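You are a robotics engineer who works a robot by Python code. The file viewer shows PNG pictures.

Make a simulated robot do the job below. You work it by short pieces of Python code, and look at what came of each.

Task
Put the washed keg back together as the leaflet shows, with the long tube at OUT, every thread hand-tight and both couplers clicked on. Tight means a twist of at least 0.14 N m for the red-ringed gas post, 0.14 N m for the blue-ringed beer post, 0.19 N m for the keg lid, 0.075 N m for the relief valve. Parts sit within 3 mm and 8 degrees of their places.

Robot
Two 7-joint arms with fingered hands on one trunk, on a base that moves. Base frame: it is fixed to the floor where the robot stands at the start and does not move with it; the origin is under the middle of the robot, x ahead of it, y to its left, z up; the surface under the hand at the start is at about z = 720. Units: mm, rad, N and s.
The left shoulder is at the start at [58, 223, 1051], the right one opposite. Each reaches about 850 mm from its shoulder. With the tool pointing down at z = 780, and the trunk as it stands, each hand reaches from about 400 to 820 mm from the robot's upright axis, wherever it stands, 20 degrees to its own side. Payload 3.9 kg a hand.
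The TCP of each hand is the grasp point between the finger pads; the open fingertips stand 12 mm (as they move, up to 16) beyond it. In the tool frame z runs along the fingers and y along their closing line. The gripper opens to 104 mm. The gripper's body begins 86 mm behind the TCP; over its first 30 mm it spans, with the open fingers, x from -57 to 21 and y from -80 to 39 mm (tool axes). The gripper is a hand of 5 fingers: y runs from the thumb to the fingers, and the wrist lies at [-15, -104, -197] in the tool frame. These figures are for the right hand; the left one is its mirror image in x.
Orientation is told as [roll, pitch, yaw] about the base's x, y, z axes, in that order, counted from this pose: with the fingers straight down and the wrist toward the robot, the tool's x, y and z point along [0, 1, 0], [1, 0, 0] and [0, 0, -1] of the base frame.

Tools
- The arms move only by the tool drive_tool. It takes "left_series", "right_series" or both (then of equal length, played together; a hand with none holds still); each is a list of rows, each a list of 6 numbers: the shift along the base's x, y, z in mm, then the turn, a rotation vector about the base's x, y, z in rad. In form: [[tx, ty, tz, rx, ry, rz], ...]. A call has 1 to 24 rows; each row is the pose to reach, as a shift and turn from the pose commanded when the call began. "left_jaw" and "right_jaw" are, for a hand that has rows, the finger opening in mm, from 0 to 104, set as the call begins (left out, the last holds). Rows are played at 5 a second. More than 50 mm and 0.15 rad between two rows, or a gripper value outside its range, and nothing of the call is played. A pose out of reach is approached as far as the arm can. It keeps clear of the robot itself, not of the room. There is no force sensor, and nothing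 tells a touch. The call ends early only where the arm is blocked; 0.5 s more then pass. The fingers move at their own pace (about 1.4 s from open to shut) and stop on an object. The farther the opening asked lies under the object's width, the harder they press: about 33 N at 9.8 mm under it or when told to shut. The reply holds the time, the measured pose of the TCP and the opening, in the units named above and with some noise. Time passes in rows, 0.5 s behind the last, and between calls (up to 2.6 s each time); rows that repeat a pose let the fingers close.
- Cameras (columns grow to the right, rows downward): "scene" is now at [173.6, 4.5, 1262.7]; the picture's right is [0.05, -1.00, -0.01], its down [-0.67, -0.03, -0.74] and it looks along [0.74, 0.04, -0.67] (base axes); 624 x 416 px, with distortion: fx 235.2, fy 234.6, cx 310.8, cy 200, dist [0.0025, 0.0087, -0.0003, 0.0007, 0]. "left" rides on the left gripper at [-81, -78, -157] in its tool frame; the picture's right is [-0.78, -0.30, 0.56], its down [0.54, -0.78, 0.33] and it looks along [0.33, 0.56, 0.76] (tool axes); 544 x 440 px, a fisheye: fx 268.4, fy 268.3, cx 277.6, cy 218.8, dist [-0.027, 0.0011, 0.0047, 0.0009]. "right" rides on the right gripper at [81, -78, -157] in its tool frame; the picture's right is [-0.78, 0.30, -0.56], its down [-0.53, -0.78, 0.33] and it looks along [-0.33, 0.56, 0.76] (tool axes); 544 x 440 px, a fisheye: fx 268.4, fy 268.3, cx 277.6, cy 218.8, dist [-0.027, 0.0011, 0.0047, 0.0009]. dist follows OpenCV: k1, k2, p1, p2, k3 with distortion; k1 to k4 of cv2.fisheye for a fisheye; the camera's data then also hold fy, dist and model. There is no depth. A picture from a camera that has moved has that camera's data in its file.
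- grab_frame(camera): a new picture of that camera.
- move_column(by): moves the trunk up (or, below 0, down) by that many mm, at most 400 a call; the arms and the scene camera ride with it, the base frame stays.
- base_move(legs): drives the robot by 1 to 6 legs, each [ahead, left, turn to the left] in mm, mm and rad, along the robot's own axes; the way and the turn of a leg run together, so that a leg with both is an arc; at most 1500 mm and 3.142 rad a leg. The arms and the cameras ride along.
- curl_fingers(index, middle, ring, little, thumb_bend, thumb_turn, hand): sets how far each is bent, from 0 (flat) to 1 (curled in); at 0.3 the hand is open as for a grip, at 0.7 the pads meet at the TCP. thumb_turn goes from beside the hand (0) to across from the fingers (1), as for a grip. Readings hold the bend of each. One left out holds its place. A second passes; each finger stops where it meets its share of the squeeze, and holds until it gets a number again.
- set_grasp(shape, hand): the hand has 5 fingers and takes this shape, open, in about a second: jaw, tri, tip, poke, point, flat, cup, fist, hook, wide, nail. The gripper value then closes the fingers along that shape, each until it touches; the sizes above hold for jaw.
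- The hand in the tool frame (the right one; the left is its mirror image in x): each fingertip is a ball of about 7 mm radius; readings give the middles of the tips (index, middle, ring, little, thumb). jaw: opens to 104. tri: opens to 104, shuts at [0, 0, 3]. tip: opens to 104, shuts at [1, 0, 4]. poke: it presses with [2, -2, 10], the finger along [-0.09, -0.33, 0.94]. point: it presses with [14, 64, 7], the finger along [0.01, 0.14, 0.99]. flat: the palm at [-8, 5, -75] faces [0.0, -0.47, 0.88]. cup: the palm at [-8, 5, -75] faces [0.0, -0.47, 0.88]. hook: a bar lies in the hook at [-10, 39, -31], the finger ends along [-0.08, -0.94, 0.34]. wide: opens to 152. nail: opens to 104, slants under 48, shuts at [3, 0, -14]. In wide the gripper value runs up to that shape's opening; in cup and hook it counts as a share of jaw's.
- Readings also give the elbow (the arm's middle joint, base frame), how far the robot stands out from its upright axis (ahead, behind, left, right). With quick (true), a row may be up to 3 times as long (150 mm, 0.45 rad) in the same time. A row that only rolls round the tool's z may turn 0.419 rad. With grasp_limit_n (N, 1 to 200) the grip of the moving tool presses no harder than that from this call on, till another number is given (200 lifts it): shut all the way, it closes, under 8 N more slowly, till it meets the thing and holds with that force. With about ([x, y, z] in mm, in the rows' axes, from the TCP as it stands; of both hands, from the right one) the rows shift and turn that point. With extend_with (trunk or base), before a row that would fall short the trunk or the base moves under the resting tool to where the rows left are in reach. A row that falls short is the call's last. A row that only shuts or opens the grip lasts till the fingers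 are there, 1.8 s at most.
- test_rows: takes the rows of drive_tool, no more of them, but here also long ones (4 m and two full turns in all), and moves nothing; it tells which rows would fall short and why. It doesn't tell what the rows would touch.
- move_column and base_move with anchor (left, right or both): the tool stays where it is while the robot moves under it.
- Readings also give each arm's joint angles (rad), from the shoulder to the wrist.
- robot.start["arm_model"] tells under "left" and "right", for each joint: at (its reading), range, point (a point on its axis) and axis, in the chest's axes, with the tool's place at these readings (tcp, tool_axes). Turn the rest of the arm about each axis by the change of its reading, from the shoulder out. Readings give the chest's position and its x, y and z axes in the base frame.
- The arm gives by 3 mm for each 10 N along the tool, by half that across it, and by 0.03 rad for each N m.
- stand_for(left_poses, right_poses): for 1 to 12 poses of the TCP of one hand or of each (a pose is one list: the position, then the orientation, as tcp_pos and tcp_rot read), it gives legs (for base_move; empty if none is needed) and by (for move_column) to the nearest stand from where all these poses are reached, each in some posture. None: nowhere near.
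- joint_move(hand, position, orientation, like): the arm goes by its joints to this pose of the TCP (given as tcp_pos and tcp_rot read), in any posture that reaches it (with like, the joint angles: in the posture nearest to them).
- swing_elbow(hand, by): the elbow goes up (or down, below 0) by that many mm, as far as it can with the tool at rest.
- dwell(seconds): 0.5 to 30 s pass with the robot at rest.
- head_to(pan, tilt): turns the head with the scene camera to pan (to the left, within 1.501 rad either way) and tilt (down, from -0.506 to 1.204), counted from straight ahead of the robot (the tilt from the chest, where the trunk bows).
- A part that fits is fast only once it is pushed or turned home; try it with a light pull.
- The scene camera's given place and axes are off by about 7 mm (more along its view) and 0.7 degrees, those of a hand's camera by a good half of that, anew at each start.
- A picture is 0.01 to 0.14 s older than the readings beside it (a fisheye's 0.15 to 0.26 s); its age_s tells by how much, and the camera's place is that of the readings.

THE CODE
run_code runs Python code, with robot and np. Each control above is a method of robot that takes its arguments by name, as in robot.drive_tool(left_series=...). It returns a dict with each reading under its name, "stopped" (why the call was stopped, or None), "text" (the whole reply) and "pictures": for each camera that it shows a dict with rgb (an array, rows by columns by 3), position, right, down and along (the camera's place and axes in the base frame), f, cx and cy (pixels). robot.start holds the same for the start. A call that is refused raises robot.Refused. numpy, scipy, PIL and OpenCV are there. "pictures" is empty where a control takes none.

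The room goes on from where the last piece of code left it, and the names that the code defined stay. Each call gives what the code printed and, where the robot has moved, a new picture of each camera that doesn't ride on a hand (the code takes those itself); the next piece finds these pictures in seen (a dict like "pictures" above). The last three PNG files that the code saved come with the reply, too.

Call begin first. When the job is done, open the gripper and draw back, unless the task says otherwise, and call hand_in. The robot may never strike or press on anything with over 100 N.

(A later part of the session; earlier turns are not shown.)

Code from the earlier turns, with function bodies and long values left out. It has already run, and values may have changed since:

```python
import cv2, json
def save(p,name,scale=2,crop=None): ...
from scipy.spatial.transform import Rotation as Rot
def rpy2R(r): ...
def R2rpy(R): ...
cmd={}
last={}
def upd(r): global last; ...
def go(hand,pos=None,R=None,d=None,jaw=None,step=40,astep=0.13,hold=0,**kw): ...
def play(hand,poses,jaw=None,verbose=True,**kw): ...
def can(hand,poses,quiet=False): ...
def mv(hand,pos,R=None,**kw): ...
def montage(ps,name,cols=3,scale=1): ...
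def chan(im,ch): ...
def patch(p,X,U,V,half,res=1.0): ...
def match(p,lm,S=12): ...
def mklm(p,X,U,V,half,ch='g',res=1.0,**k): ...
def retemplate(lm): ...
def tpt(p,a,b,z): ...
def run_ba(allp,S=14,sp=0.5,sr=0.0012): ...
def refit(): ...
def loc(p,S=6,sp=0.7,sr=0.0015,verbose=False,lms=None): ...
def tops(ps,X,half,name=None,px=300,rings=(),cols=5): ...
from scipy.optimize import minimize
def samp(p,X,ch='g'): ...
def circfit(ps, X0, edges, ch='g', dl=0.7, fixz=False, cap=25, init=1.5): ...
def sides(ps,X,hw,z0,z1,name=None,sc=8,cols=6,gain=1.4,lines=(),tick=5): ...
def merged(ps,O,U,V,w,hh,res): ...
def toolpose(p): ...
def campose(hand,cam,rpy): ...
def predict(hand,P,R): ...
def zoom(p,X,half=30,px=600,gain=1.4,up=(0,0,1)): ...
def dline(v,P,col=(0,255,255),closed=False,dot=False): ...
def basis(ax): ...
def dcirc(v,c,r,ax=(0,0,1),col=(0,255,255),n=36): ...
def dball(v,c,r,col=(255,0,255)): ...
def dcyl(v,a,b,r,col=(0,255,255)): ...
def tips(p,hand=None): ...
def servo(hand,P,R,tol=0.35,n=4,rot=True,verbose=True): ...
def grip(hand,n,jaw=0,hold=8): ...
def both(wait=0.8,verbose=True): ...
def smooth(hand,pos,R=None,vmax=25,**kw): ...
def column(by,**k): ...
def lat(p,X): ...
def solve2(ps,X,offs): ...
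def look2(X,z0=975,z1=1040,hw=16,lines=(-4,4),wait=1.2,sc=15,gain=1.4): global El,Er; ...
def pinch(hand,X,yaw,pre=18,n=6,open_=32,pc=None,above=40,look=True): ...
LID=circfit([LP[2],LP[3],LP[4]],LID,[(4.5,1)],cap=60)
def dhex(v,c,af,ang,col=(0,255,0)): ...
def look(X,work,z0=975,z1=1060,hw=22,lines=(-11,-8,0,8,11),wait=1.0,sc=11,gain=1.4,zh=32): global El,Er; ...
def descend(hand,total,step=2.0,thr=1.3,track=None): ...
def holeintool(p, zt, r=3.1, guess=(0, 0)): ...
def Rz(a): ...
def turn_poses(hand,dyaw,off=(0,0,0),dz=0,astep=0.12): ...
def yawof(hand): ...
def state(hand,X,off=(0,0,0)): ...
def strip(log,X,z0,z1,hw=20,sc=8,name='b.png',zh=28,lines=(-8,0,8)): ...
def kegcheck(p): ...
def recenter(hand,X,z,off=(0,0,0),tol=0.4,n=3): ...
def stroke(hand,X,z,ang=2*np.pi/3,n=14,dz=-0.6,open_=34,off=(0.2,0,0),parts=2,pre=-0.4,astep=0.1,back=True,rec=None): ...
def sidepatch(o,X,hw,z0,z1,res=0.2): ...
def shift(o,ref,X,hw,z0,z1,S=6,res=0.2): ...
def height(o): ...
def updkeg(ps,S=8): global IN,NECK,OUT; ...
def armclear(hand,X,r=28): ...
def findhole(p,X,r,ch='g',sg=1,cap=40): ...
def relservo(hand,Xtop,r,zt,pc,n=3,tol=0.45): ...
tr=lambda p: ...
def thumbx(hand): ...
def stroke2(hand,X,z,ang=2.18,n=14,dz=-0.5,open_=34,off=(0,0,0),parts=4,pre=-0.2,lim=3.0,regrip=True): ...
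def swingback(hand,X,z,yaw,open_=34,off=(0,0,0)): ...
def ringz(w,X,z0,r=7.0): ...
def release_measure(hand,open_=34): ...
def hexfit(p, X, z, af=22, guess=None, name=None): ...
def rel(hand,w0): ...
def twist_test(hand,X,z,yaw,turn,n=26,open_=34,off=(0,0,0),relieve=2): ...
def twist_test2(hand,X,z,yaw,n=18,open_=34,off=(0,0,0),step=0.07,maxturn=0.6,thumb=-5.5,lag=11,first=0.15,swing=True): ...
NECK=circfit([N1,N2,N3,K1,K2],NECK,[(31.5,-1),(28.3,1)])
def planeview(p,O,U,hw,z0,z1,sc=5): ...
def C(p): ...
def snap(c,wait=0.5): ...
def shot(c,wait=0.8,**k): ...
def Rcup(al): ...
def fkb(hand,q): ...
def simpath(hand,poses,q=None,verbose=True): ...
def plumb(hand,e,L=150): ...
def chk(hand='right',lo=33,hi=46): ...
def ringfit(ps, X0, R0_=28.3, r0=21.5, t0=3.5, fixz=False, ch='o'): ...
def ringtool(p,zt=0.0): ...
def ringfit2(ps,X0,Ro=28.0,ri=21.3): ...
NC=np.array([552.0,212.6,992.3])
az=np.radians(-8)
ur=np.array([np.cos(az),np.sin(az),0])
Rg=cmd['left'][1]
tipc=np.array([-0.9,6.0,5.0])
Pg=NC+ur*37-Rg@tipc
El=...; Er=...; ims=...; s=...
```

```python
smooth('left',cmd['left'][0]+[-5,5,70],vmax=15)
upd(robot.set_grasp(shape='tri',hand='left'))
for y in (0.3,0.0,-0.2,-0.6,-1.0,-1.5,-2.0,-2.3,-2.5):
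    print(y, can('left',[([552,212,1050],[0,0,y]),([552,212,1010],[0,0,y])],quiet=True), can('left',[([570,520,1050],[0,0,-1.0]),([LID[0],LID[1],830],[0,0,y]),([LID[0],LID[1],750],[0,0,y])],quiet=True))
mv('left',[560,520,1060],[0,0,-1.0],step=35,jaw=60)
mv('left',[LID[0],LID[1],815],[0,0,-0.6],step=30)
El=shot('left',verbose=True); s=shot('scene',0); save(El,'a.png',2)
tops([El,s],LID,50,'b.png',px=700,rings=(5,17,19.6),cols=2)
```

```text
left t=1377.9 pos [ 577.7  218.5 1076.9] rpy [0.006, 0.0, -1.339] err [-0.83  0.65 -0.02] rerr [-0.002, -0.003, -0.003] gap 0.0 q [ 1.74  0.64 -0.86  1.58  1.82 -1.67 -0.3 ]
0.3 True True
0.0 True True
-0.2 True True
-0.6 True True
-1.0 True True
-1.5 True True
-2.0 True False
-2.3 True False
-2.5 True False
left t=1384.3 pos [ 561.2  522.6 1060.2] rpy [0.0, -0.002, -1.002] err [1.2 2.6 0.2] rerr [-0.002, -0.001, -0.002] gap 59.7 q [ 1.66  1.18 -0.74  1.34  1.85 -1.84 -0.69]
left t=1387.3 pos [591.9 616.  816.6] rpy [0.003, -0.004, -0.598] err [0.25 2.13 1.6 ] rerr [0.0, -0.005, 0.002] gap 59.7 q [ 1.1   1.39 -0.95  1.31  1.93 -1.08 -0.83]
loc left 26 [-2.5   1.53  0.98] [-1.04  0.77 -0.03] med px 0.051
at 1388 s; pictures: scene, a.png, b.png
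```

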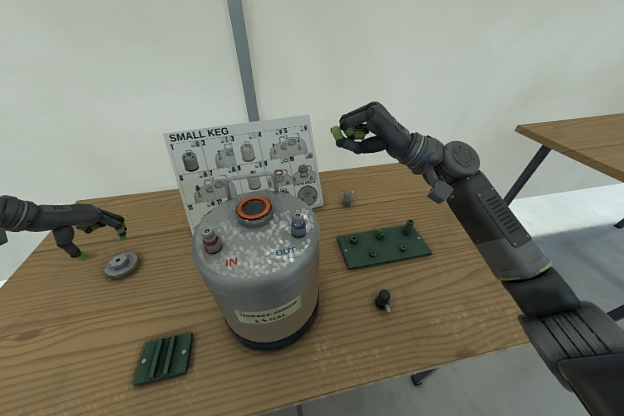

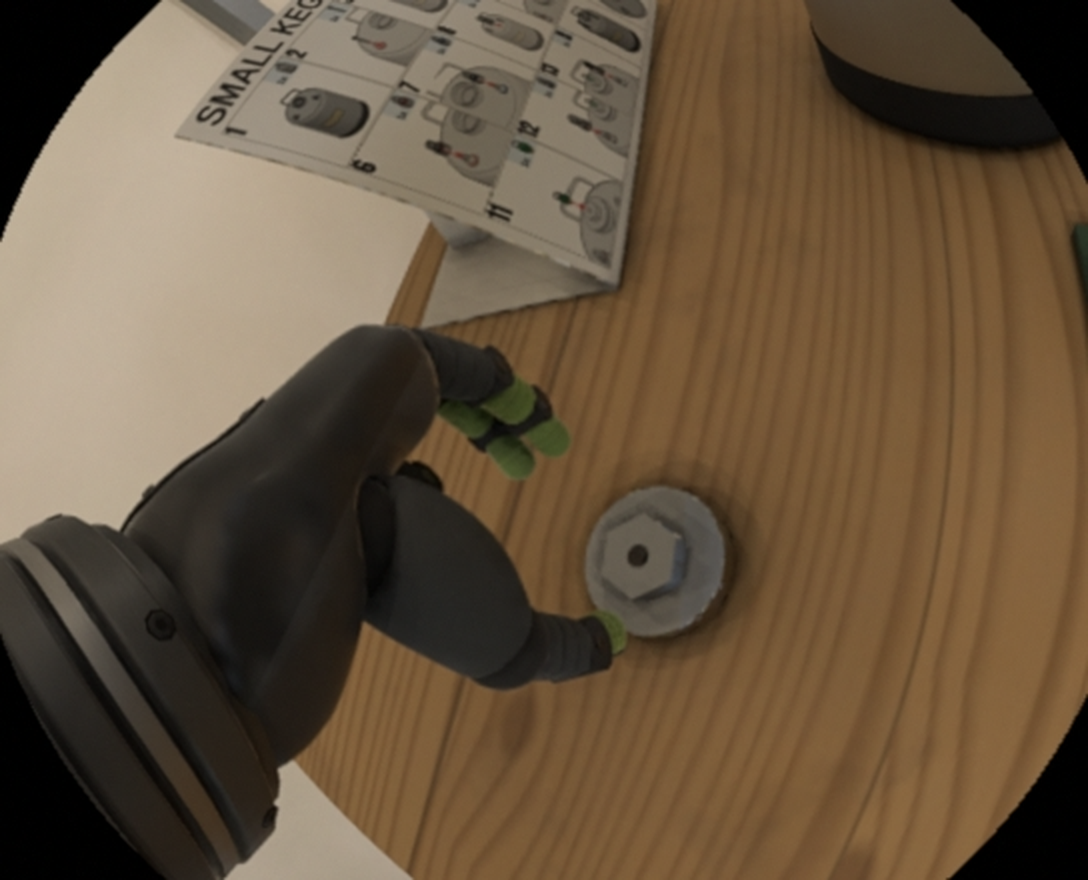

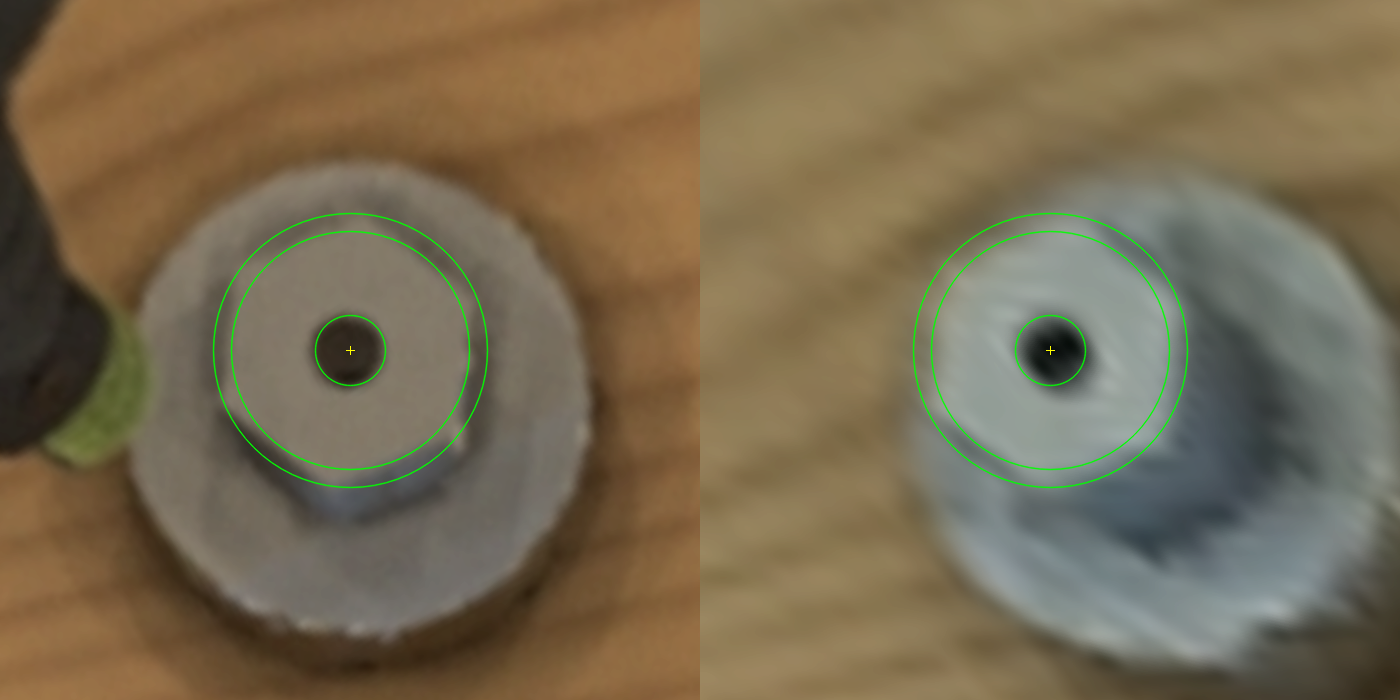

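```python
L=circfit([El,s],LID,[(5,1)],init=0.7)
def hexfit(p,X,af,ch='g',dl=0.6):
    best=[]
    for ph in np.radians(np.arange(0,60,1.0)):
        t=0
        for k in range(6):
            n=np.array([np.cos(ph+k*np.pi/3),np.sin(ph+k*np.pi/3),0]); tt=np.array([-n[1],n[0],0]); S=np.linspace(-.8,.8,15)[:,None]*af/2*np.tan(np.pi/6)*tt
            t+=abs((samp(p,X+n*(af/2-dl)+S,ch)-samp(p,X+n*(af/2+dl)+S,ch)).mean())
        best.append(t)
    return int(np.argmax(best)),round(max(best),1)
for af in (32,33,34,35): print(af,hexfit(El,L,af))
for z in (737,738.5,740,741.5):
    print(z,end=' '); circfit([El],[L[0],L[1],z],[(36,0)],ch='b',fixz=True,init=0.5)
v=zoom(El,L-[0,0,10],50,800); dcirc(v,[L[0],L[1],739],36); dcirc(v,[L[0],L[1],720.5],36,col=(255,255,0)); montage([v],'a.png',1)
```

```text
circ [592.1  614.45 752.74   4.95] score 0.852
32 (23, np.float64(39.8))
33 (23, np.float64(67.8))
34 (23, np.float64(87.0))
35 (23, np.float64(84.4))
737 circ [592.56 614.6  737.    36.71] score 0.834
738.5 circ [591.86 614.49 738.5   36.46] score 0.835
740 circ [591.18 614.36 740.    36.23] score 0.837
741.5 circ [590.48 614.24 741.5   35.99] score 0.839
at 1388 s; pictures: a.png
```

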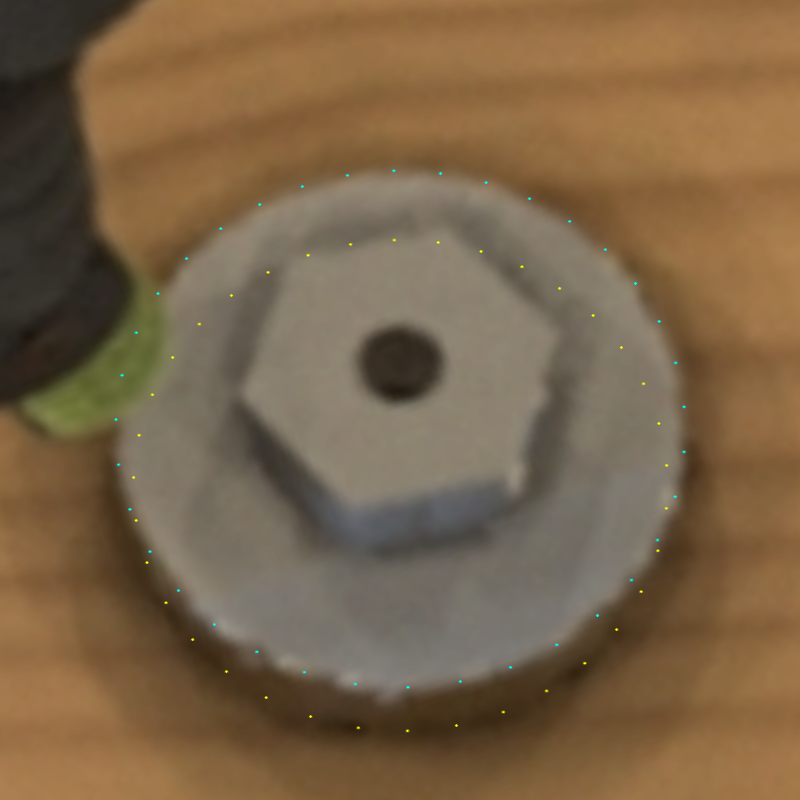

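```python
LID=np.array([591.9,614.3,753.4])
Rg=rpy2R([0,0,np.radians(-37)]); pc=np.array([-0.2,-0.4,3.7]); Pg=np.r_[LID[:2],747.0]-Rg@pc
mv('left',Pg+[0,0,25],Rg,step=15,jaw=50,verbose=False)
a=servo('left',Pg+[0,0,25],Rg,tol=0.5,n=2)
go('left',d=[0,0,-22],step=6,verbose=False)
a=servo('left',Pg+[0,0,2],Rg,tol=0.4,n=2,rot=False)
go('left',jaw=40,hold=3,verbose=False)
a=descend('left',2,1.0)
print(holeintool(a,toolpose(a)[0][2]-LID[2],5.0),tips(a)[[0,1,4]]-LID); s=shot('scene',0)
montage([zoom(a,LID-[0,0,8],50,800),zoom(s,LID-[0,0,8],50,800)],'a.png',2)
```

```text
servo 0 nlm 21 e [ 0.1  -0.67 -0.73] er [-2.42 -2.57 -2.57]
servo 1 nlm 22 e [-0.08 -0.38 -0.06] er [6.91 6.19 5.85]
servo 2 nlm 20 e [0.09 0.69 0.51] er [-0.32 -3.85 -2.59]
servo 0 nlm 18 e [-0.61  0.76 -0.01] er [-0.24 -3.79 -2.67]
servo 1 nlm 18 e [ 0.44 -0.06 -0.12] er [ 0.2  -2.99 -2.53]
servo 2 nlm 18 e [ 0.39 -0.01 -0.12] er [ 0.27 -3.01 -2.34]
down 1.0 tool [592.8  614.07 752.18] lag [ 0.84 -0.14  0.37] read 0.7 
down 2.0 tool [592.63 613.79 751.25] lag [ 0.67 -0.42  0.44] read -0.1 
[-0.07 -0.78 -2.15] [[ 17.12 -23.8   -6.62]
 [ 26.7  -10.35  -5.65]
 [-20.99  15.88  -5.26]]
at 1400 s; pictures: scene, a.png
```

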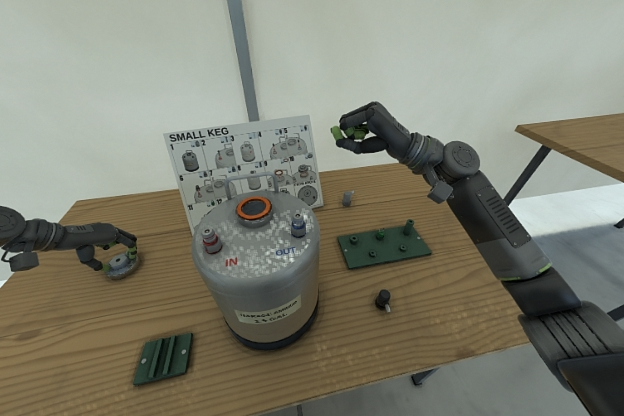

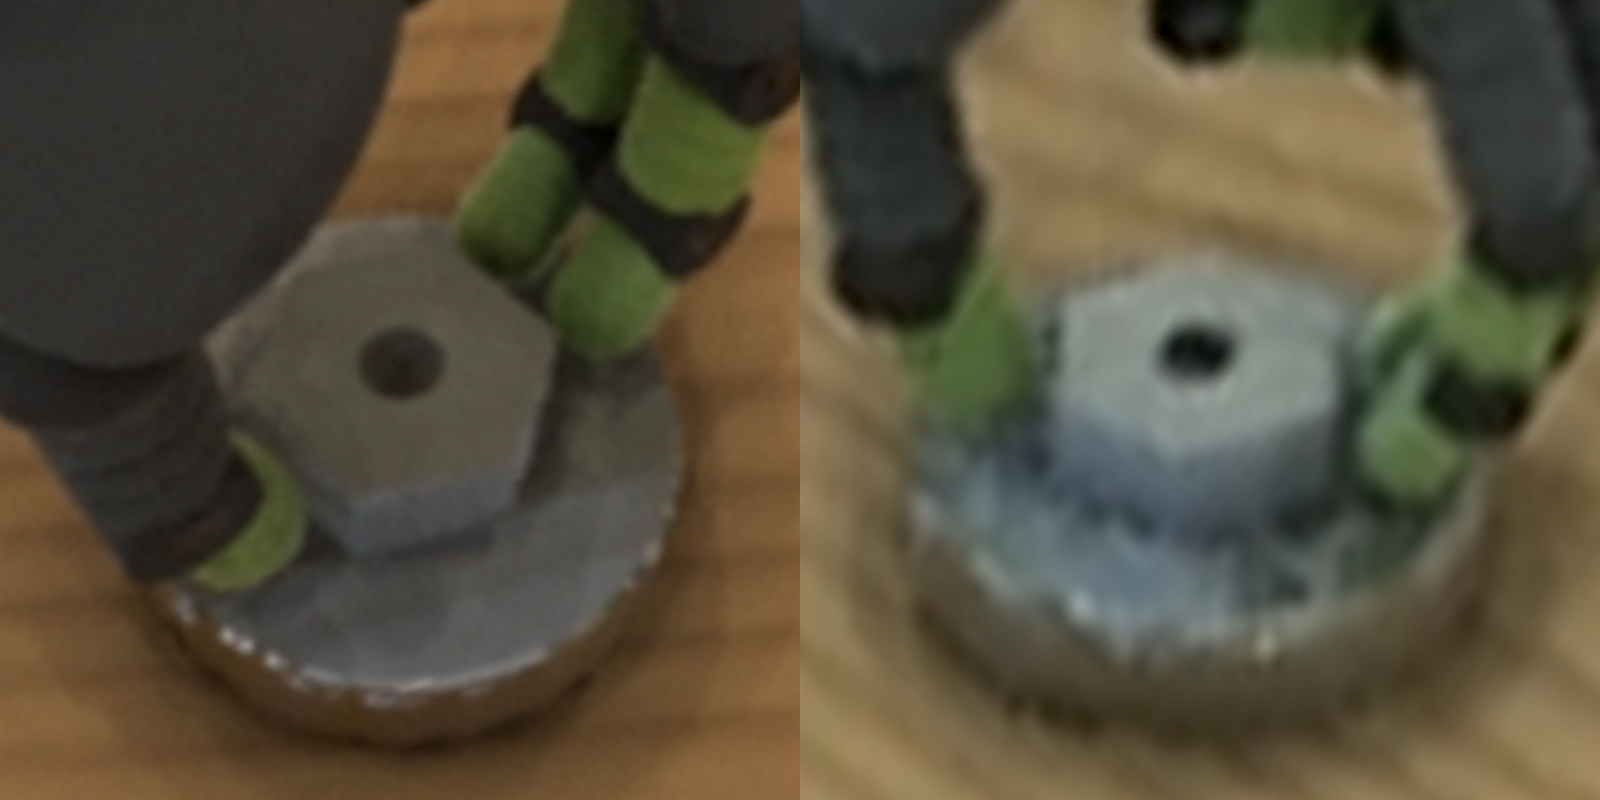

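```python
go('left',d=[-0.3,0.2,-1.0],verbose=False)
grip('left',20,hold=5)
a=shot('left',0.5); ZT=toolpose(a)[0][2]-LID[2]; print(ZT,holeintool(a,ZT,5.0))
go('left',d=[0,0,12],step=4)
b=shot('left',0.5); print(holeintool(b,ZT,5.0))
c=shot('left',4); s=shot('scene',0); print(holeintool(c,ZT,5.0),last['left_fingertips'])
montage([zoom(a,LID-[0,0,8],50,600),zoom(c,LID+[0,0,4],50,600),zoom(s,LID+[0,0,4],50,600)],'a.png',3)
```

```text
gap 29.4 [[-7.8, 22.2, 3.1], [9.8, 22.1, 2.8], [24.7, -4.7, -65.0], [37.5, -6.4, -70.7], [0.4, -21.8, 3.0]] [0.59, 0.59, 1.0, 1.0, 0.59, 1.0]
-2.805665379266202 [-0.35 -0.27 -2.8 ]
left t=1403.8 pos [592.1 615.2 761.7] rpy [0.0, 0.004, -0.644] err [ 0.21  1.14 -0.08] rerr [-0.002, -0.0, -0.001] gap 28.8 q [ 1.    1.34 -0.95  1.24  1.97 -1.01 -0.96]
[-0.39 -0.32 -2.8 ]
[-0.91 -0.6  -2.8 ] [[-9.8, 20.4, 4.2], [10.0, 21.7, 3.6], [25.4, -3.6, -65.6], [36.6, -5.3, -70.2], [0.4, -21.8, 3.0]]
at 1408 s; pictures: scene, a.png
```

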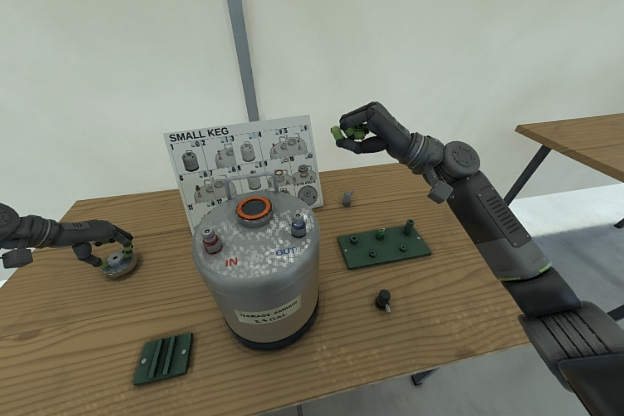

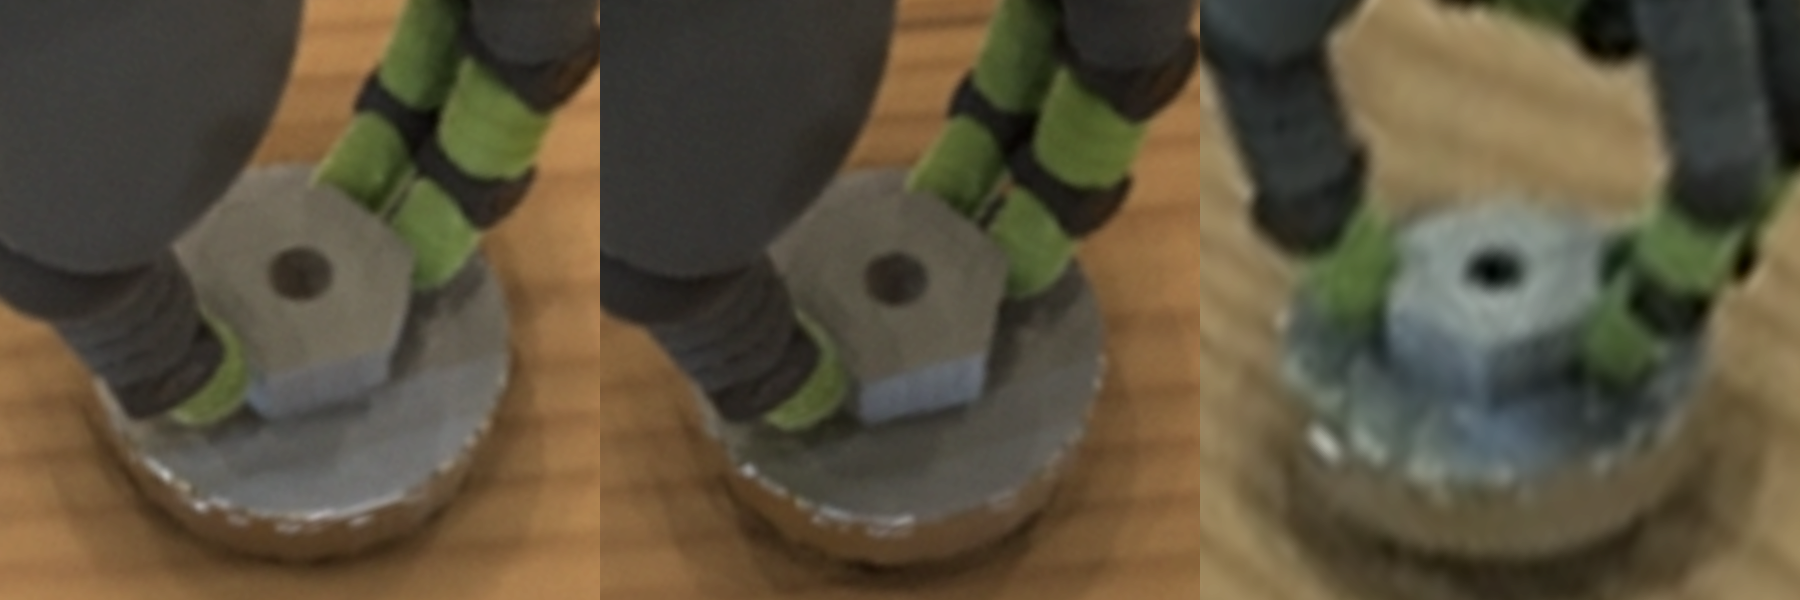

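```python
for i in range(4):
    c=shot('left',3); print(holeintool(c,ZT,5.0),last['left_finger_gap'],[last['left_fingertips'][i] for i in (0,1,4)])
```

```text
[-1.06 -0.6  -2.8 ] 27.8 [[-9.8, 20.4, 4.2], [9.3, 20.1, 3.8], [-1.6, -22.0, 3.0]]
[-1.03 -0.6  -2.8 ] 27.8 [[-8.1, 20.7, 3.9], [9.3, 20.1, 3.8], [-1.6, -22.0, 3.0]]
[-0.31 -0.43 -2.8 ] 27.1 [[-8.1, 20.7, 3.9], [9.4, 22.2, 3.4], [0.4, -22.2, 2.8]]
[-1.31 -0.7  -2.8 ] 27.1 [[-9.5, 20.5, 3.6], [8.6, 20.5, 4.1], [-1.5, -22.6, 2.7]]
at 1420 s; pictures: scene
```

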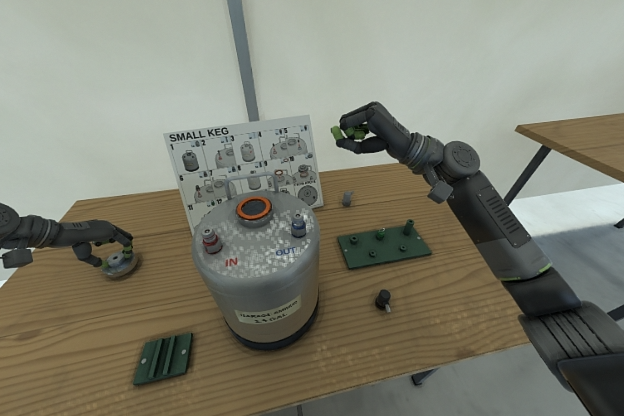

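```python
ps=[c]
def lidchk():
    c=shot('left',0.5); h=holeintool(c,ZT,5.0); print('   hole',h,last['left_finger_gap'],[last['left_fingertips'][i] for i in (0,1,4)]); ps.append(c)
    assert h[1]>-1.8 and last['left_finger_gap']>24; return c
smooth('left',[570,520,790],vmax=22); lidchk()
smooth('left',[545,420,800],vmax=22); lidchk()
smooth('left',[545,410,1070],vmax=25); lidchk()
smooth('left',[552,213,1068],[0,0,-0.3],vmax=22); lidchk()
smooth('left',[552,213,1038],vmax=10); lidchk()
El,Er=both(0.5); s=shot('scene',0)
sides([El,Er,s],NECK,55,970,1060,'b.png',sc=5.5,cols=3,lines=(-36,0,36),tick=5)
montage([zoom(p_,toolpose(p_)[0]-[0,0,5],50,400,up=toolpose(p_)[1][:,1]) for p_ in ps],'a.png',3)
```

```text
left t=1422.6 pos [570.1 522.1 790.7] rpy [0.002, 0.004, -0.642] err [0.1 2.1 0.7] rerr [-0.0, -0.002, 0.0] gap 27.0 q [ 0.99  1.44 -0.96  1.67  1.8  -0.89 -0.57]
   hole [-1.31 -0.7  -2.8 ] 27.0 [[-9.5, 20.5, 3.6], [8.6, 20.5, 4.1], [-1.5, -22.6, 2.7]]
left t=1425.3 pos [545.2 420.7 799.9] rpy [0.0, 0.004, -0.642] err [ 0.2  0.7 -0.1] rerr [-0.002, -0.0, 0.001] gap 27.9 q [ 0.99  1.42 -0.96  2.    1.5  -0.87 -0.12]
   hole [-0.98 -0.66 -2.8 ] 27.9 [[-9.5, 20.5, 3.6], [10.1, 20.7, 3.7], [-1.5, -21.9, 2.0]]
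left t=1430.0 pos [ 545.2  411.2 1070.4] rpy [0.0, 0.004, -0.642] err [0.2 1.2 0.4] rerr [-0.002, -0.0, 0.001] gap 27.7 q [ 1.66  1.17 -0.74  1.8   1.72 -1.68  0.04]
   hole [-0.72 -0.66 -2.8 ] 27.7 [[-9.5, 20.5, 3.6], [8.9, 21.0, 3.7], [0.3, -22.1, 3.0]]
left t=1434.8 pos [ 552.   214.6 1067.5] rpy [0.002, 0.005, -0.303] err [ 0.   1.6 -0.5] rerr [0.003, 0.004, -0.003] gap 26.3 q [ 1.89  0.71 -1.02  1.99  1.41 -1.75  0.92]
   hole [-1.24 -0.55 -2.81] 26.3 [[-7.3, 21.8, 4.9], [8.9, 21.0, 3.7], [-0.8, -22.2, 2.6]]
left t=1436.9 pos [ 550.4  213.5 1038.9] rpy [-0.0, 0.004, -0.299] err [-1.6  0.5  0.9] rerr [0.001, 0.004, 0.001] gap 27.5 q [ 1.82  0.73 -1.04  2.05  1.36 -1.71  0.94]
   hole [-0.33 -0.7  -2.8 ] 27.8 [[-8.2, 21.4, 4.4], [8.9, 21.0, 3.7], [0.1, -22.2, 3.3]]
loc left 24 [ 0.25  0.54 -0.18] [0.7  0.1  3.11] med px 0.102
loc right 39 [-1.46  2.93  2.32] [ 1.09  3.19 -0.41] med px 0.084
at 1438 s; pictures: scene, b.png, a.png
```

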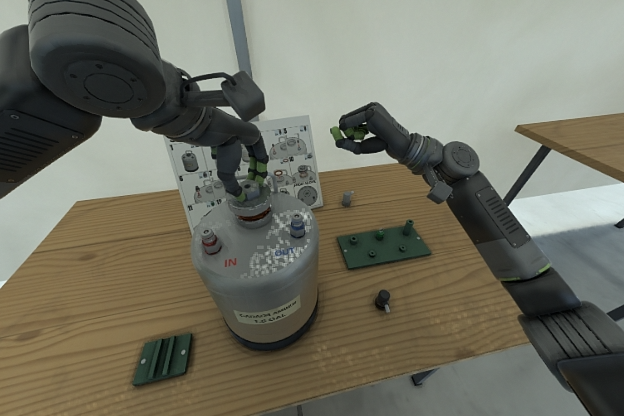

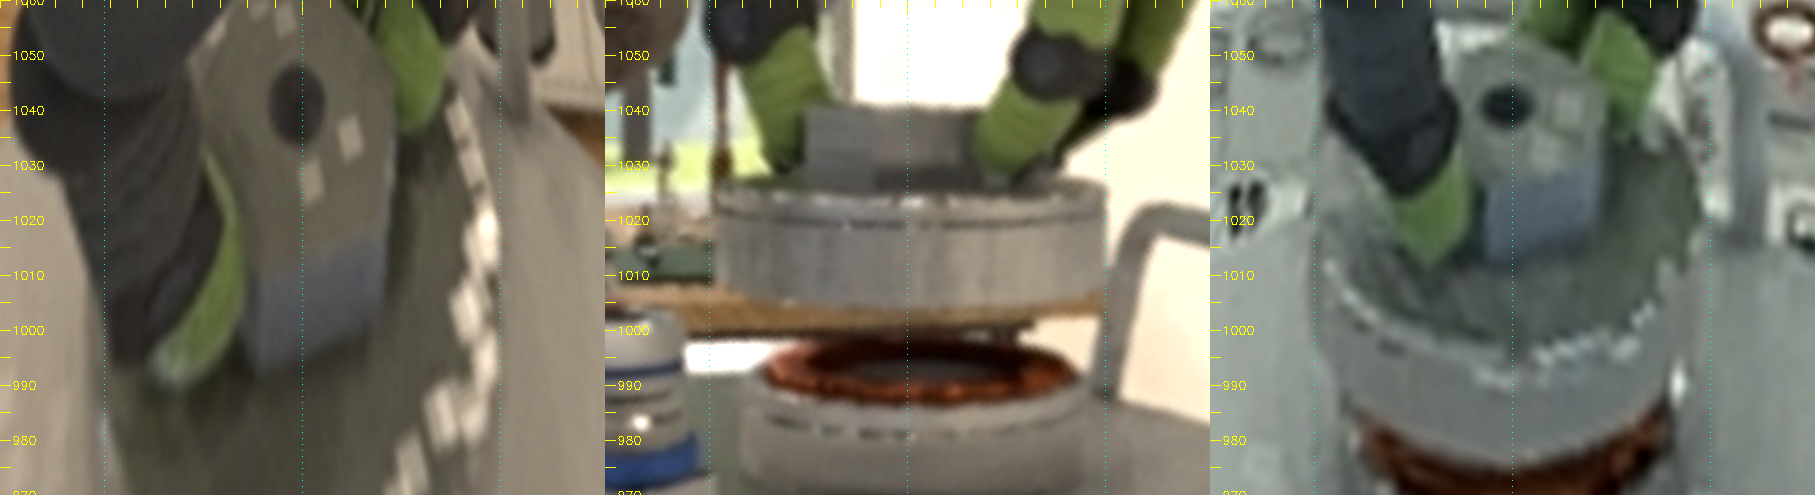

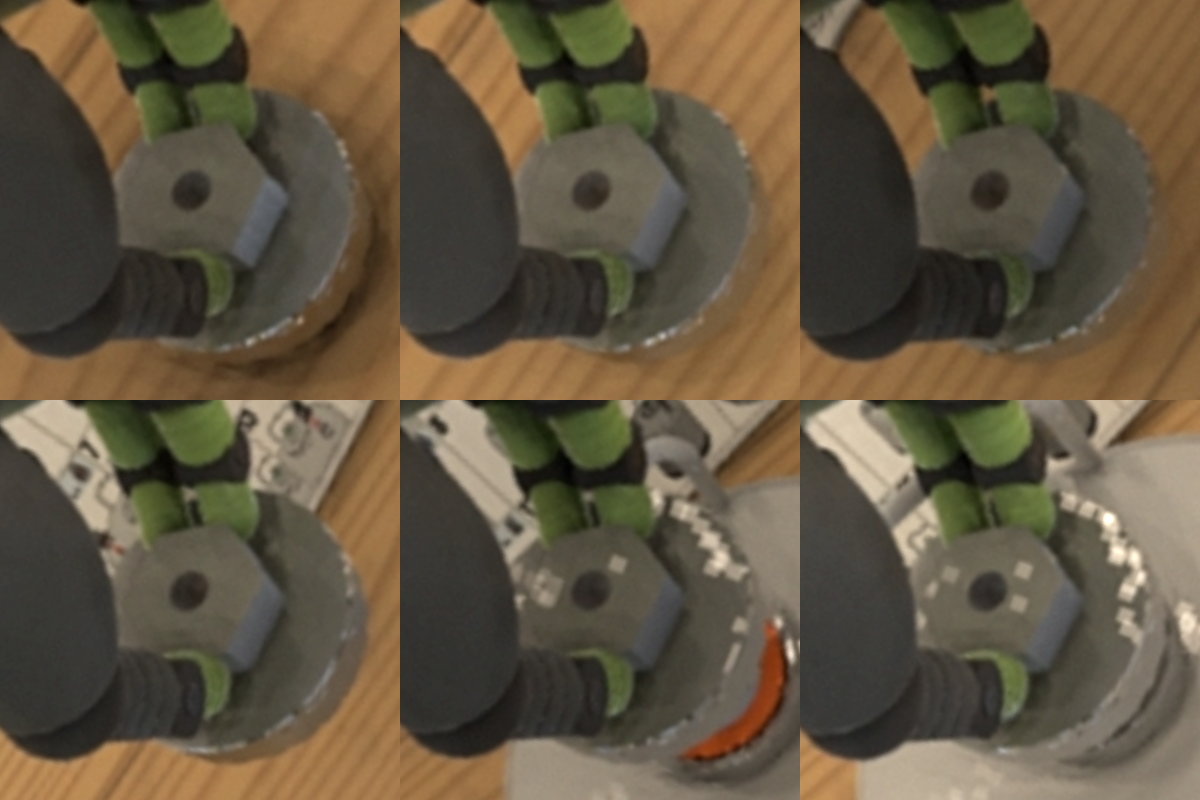

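```python
go('left',d=[1.2,-0.3,-11],step=4,verbose=False)
El,Er=both(0.6,False); s=shot('scene',0); P,R=toolpose(El); h=holeintool(El,-2.3,5.0); print(P,h,P+R@h-NC)
L=circfit([El,s],P+R@h,[(5,1)],init=0.5); print(L-NC)
sides([Er,s],NECK,50,965,1040,'b.png',sc=9,cols=2,lines=(-36,0,36),tick=5)
```

```text
[ 553.62  213.93 1027.24] [-0.1  -0.42 -2.3 ] [ 1.2   1.35 37.24]
circ [ 553.3   213.9  1029.37    5.1 ] score 0.656
[ 1.3   1.3  37.07]
at 1439 s; pictures: scene, b.png
```

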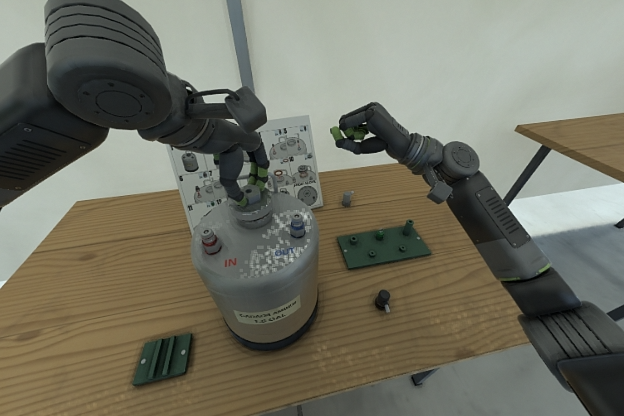

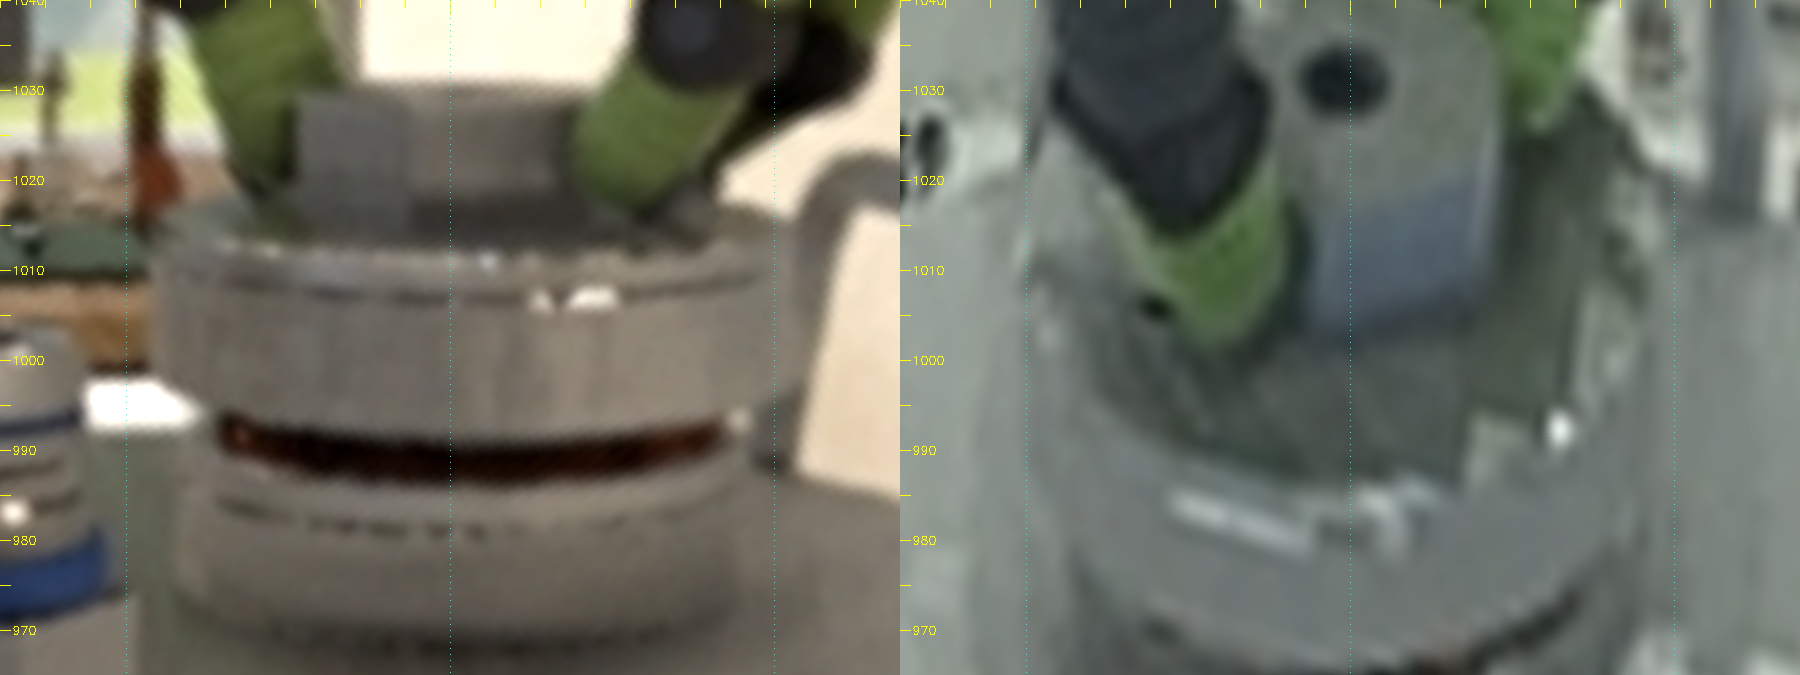

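```python
def lidtrack(p):
    P,R=toolpose(p); h=holeintool(p,-2.3,5.0); return f'hole-tool {h[:2]} lid-neck {np.round((P+R@h-NC)[:2],1)} tips {[last["left_fingertips"][i][2] for i in (0,1,4)]}'
for i in range(3):
    p=shot('left',0.5); P,R=toolpose(p); e=(P+R@holeintool(p,-2.3,5.0)-NC)[:2]; print(e)
    if np.linalg.norm(e)<0.5: break
    go('left',d=np.r_[-e*0.8,0],verbose=False)
p=descend('left',14,2.0,thr=1.0,track=lidtrack)
El,Er=both(0.5,False); s=shot('scene',0)
sides([Er,s],NECK,50,965,1040,'b.png',sc=9,cols=2,lines=(-36,0,36),tick=5)
```

```text
[0.92 0.96]
[0.18 0.09]
down 2.0 tool [ 553.07  213.35 1024.73] lag [ 0.21  0.26 -0.01] read 0.4 hole-tool [-0.47 -0.57] lid-neck [0.4 0.5] tips [4.4, 3.7, 2.7]
down 4.0 tool [ 552.39  212.42 1023.1 ] lag [-0.48 -0.67  0.36] read -0.1 hole-tool [-0.48 -0.58] lid-neck [-0.3 -0.5] tips [4.4, 3.7, 2.7]
down 6.0 tool [ 552.58  212.66 1021.11] lag [-0.28 -0.43  0.37] read -0.5 hole-tool [ 0.05 -0.51] lid-neck [0.1 0.3] tips [4.4, 3.7, 2.7]
down 8.0 tool [ 552.75  212.61 1018.95] lag [-0.11 -0.48  0.21] read -0.2 hole-tool [ 0.12 -0.47] lid-neck [0.3 0.3] tips [4.4, 3.7, 2.7]
down 10.0 tool [ 552.46  212.2  1017.58] lag [-0.4  -0.9   0.83] read 0.7 hole-tool [-0.05 -0.46] lid-neck [ 0.  -0.3] tips [4.4, 3.7, 2.7]
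down 12.0 tool [ 552.44  212.29 1017.42] lag [-0.42 -0.8   2.67] read 2.3 hole-tool [-0.01 -0.32] lid-neck [ 0.1 -0.2] tips [4.4, 3.7, 2.7]
contact
at 1449 s; pictures: scene, b.png
```

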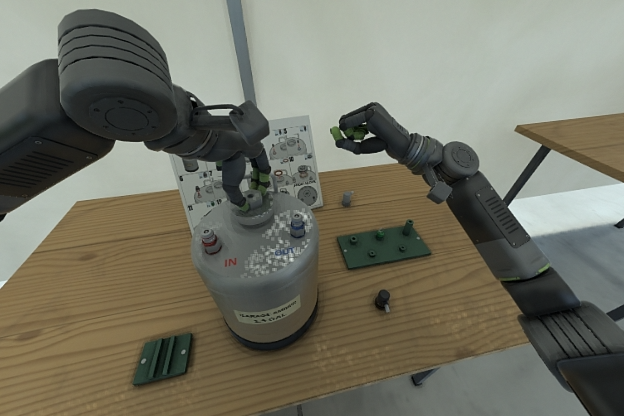

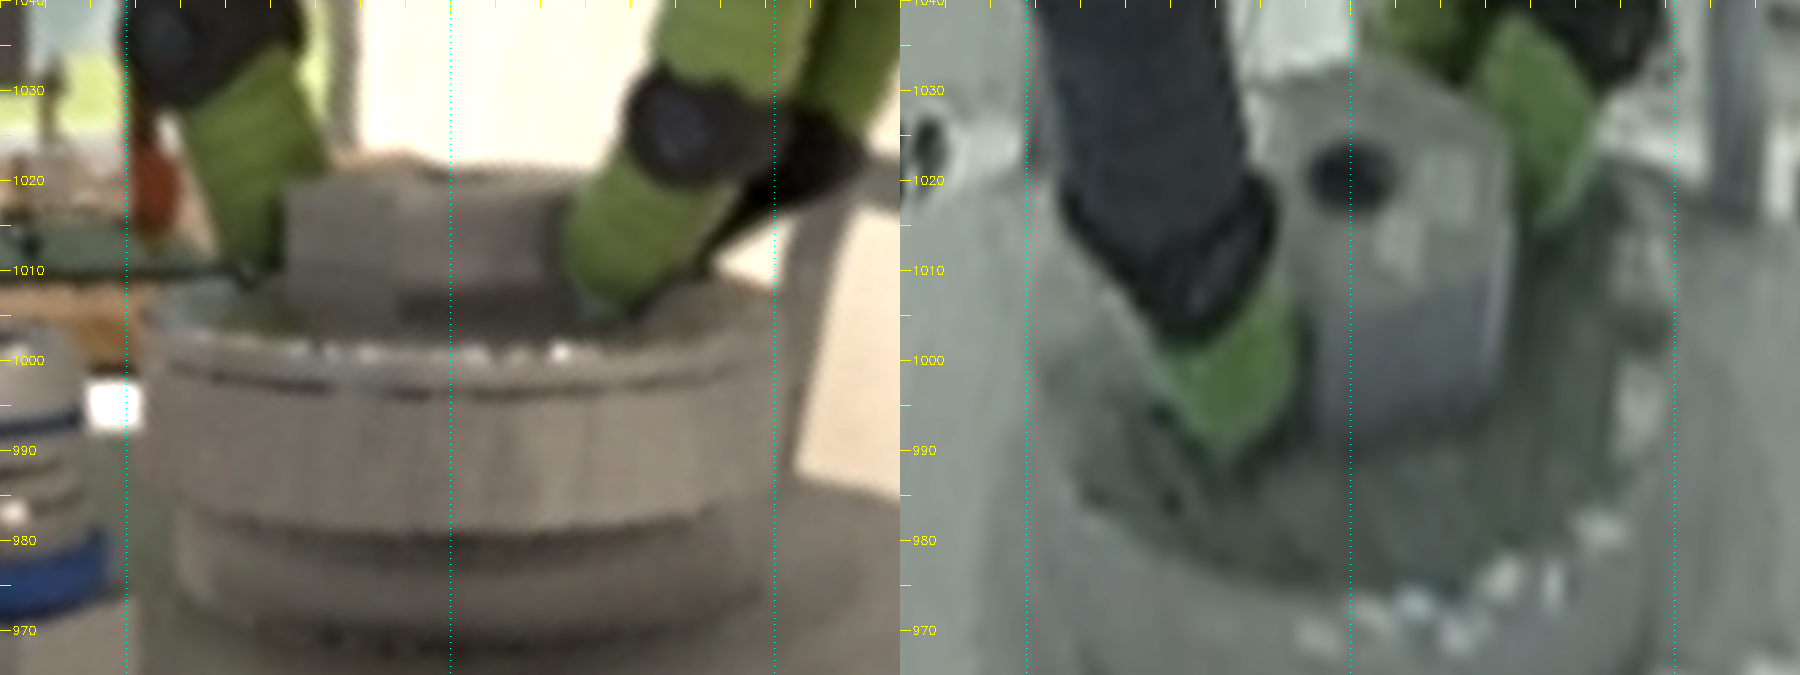

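```python
OFFL=np.array([-0.1,-0.4,0])
def lidinfo(w,ztop):
    P,R=toolpose(w); Pc,Rc=cmd['left']; X=findhole(w,np.r_[NC[:2],ztop],5.0); ang,sc_=hexfit(w,X,34.3)
    rel_=(ang-np.degrees(R2rpy(R)[2])+30)%60-30
    print(f'  yaw {np.degrees(yawof("left")):.0f} tool z {P[2]:.1f} lag',np.round(P-Pc,1),'rot',np.round(Rot.from_matrix(R@Rc.T).as_rotvec()*1000),'hole',np.round((X-NC)[:2],1),'hex',ang,f'rel {rel_:.0f}',sc_,'nlm',w['nlm'],'gap',last['left_finger_gap'],'thumb',thumbx('left'))
    return X,ang
go('left',d=[0,0,1.0],verbose=False)
go('left',jaw=0,grasp_limit_n=14,verbose=False)
w=shot('left',0.5); lidinfo(w,1020); ims=[]
for k in range(4):
    play('left',turn_poses('left',-np.radians(30),OFFL,dz=-0.15,astep=0.1),verbose=False)
    w,o=both(0.5,False); lidinfo(w,toolpose(w)[0][2]+2.6); ims+=sides([o],NECK,48,970,1030,sc=9,lines=(-36,0,36),tick=5)
montage(ims,'b.png',2); print(kegcheck(shot('scene',0)))
```

```text
yaw -17 tool z 1017.4 lag [0.1 0.6 1.4] rot [ 3.  3. -2.] hole [-0.1 -0.4] hex 45 rel 2 53.1 nlm 22 gap 28.3 thumb -0.4
  yaw -47 tool z 1017.2 lag [0.5 0.5 1.4] rot [ 0. -2.  3.] hole [-0.1 -0.6] hex 14 rel 1 58.6 nlm 10 gap 28.8 thumb -0.5
  yaw -77 tool z 1017.1 lag [-0.   0.3  1.4] rot [-5. -0. -1.] hole [-0.2 -0.3] hex 45 rel 2 59.4 nlm 21 gap 28.8 thumb 0.4
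  yaw -107 tool z 1016.4 lag [-0.4 -0.   0.9] rot [-3.  4.  1.] hole [-0.4 -0.5] hex 14 rel 1 68.9 nlm 20 gap 28.8 thumb 0.4
  yaw -137 tool z 1016.6 lag [-0.1 -0.3  1.2] rot [ 0.  6. -1.] hole [-0.1 -0.4] hex 46 rel 3 65.0 nlm 3 gap 28.7 thumb 0.4
[[0.8, -0.1], [1.1, -0.2]]
at 1459 s; pictures: scene, b.png
```

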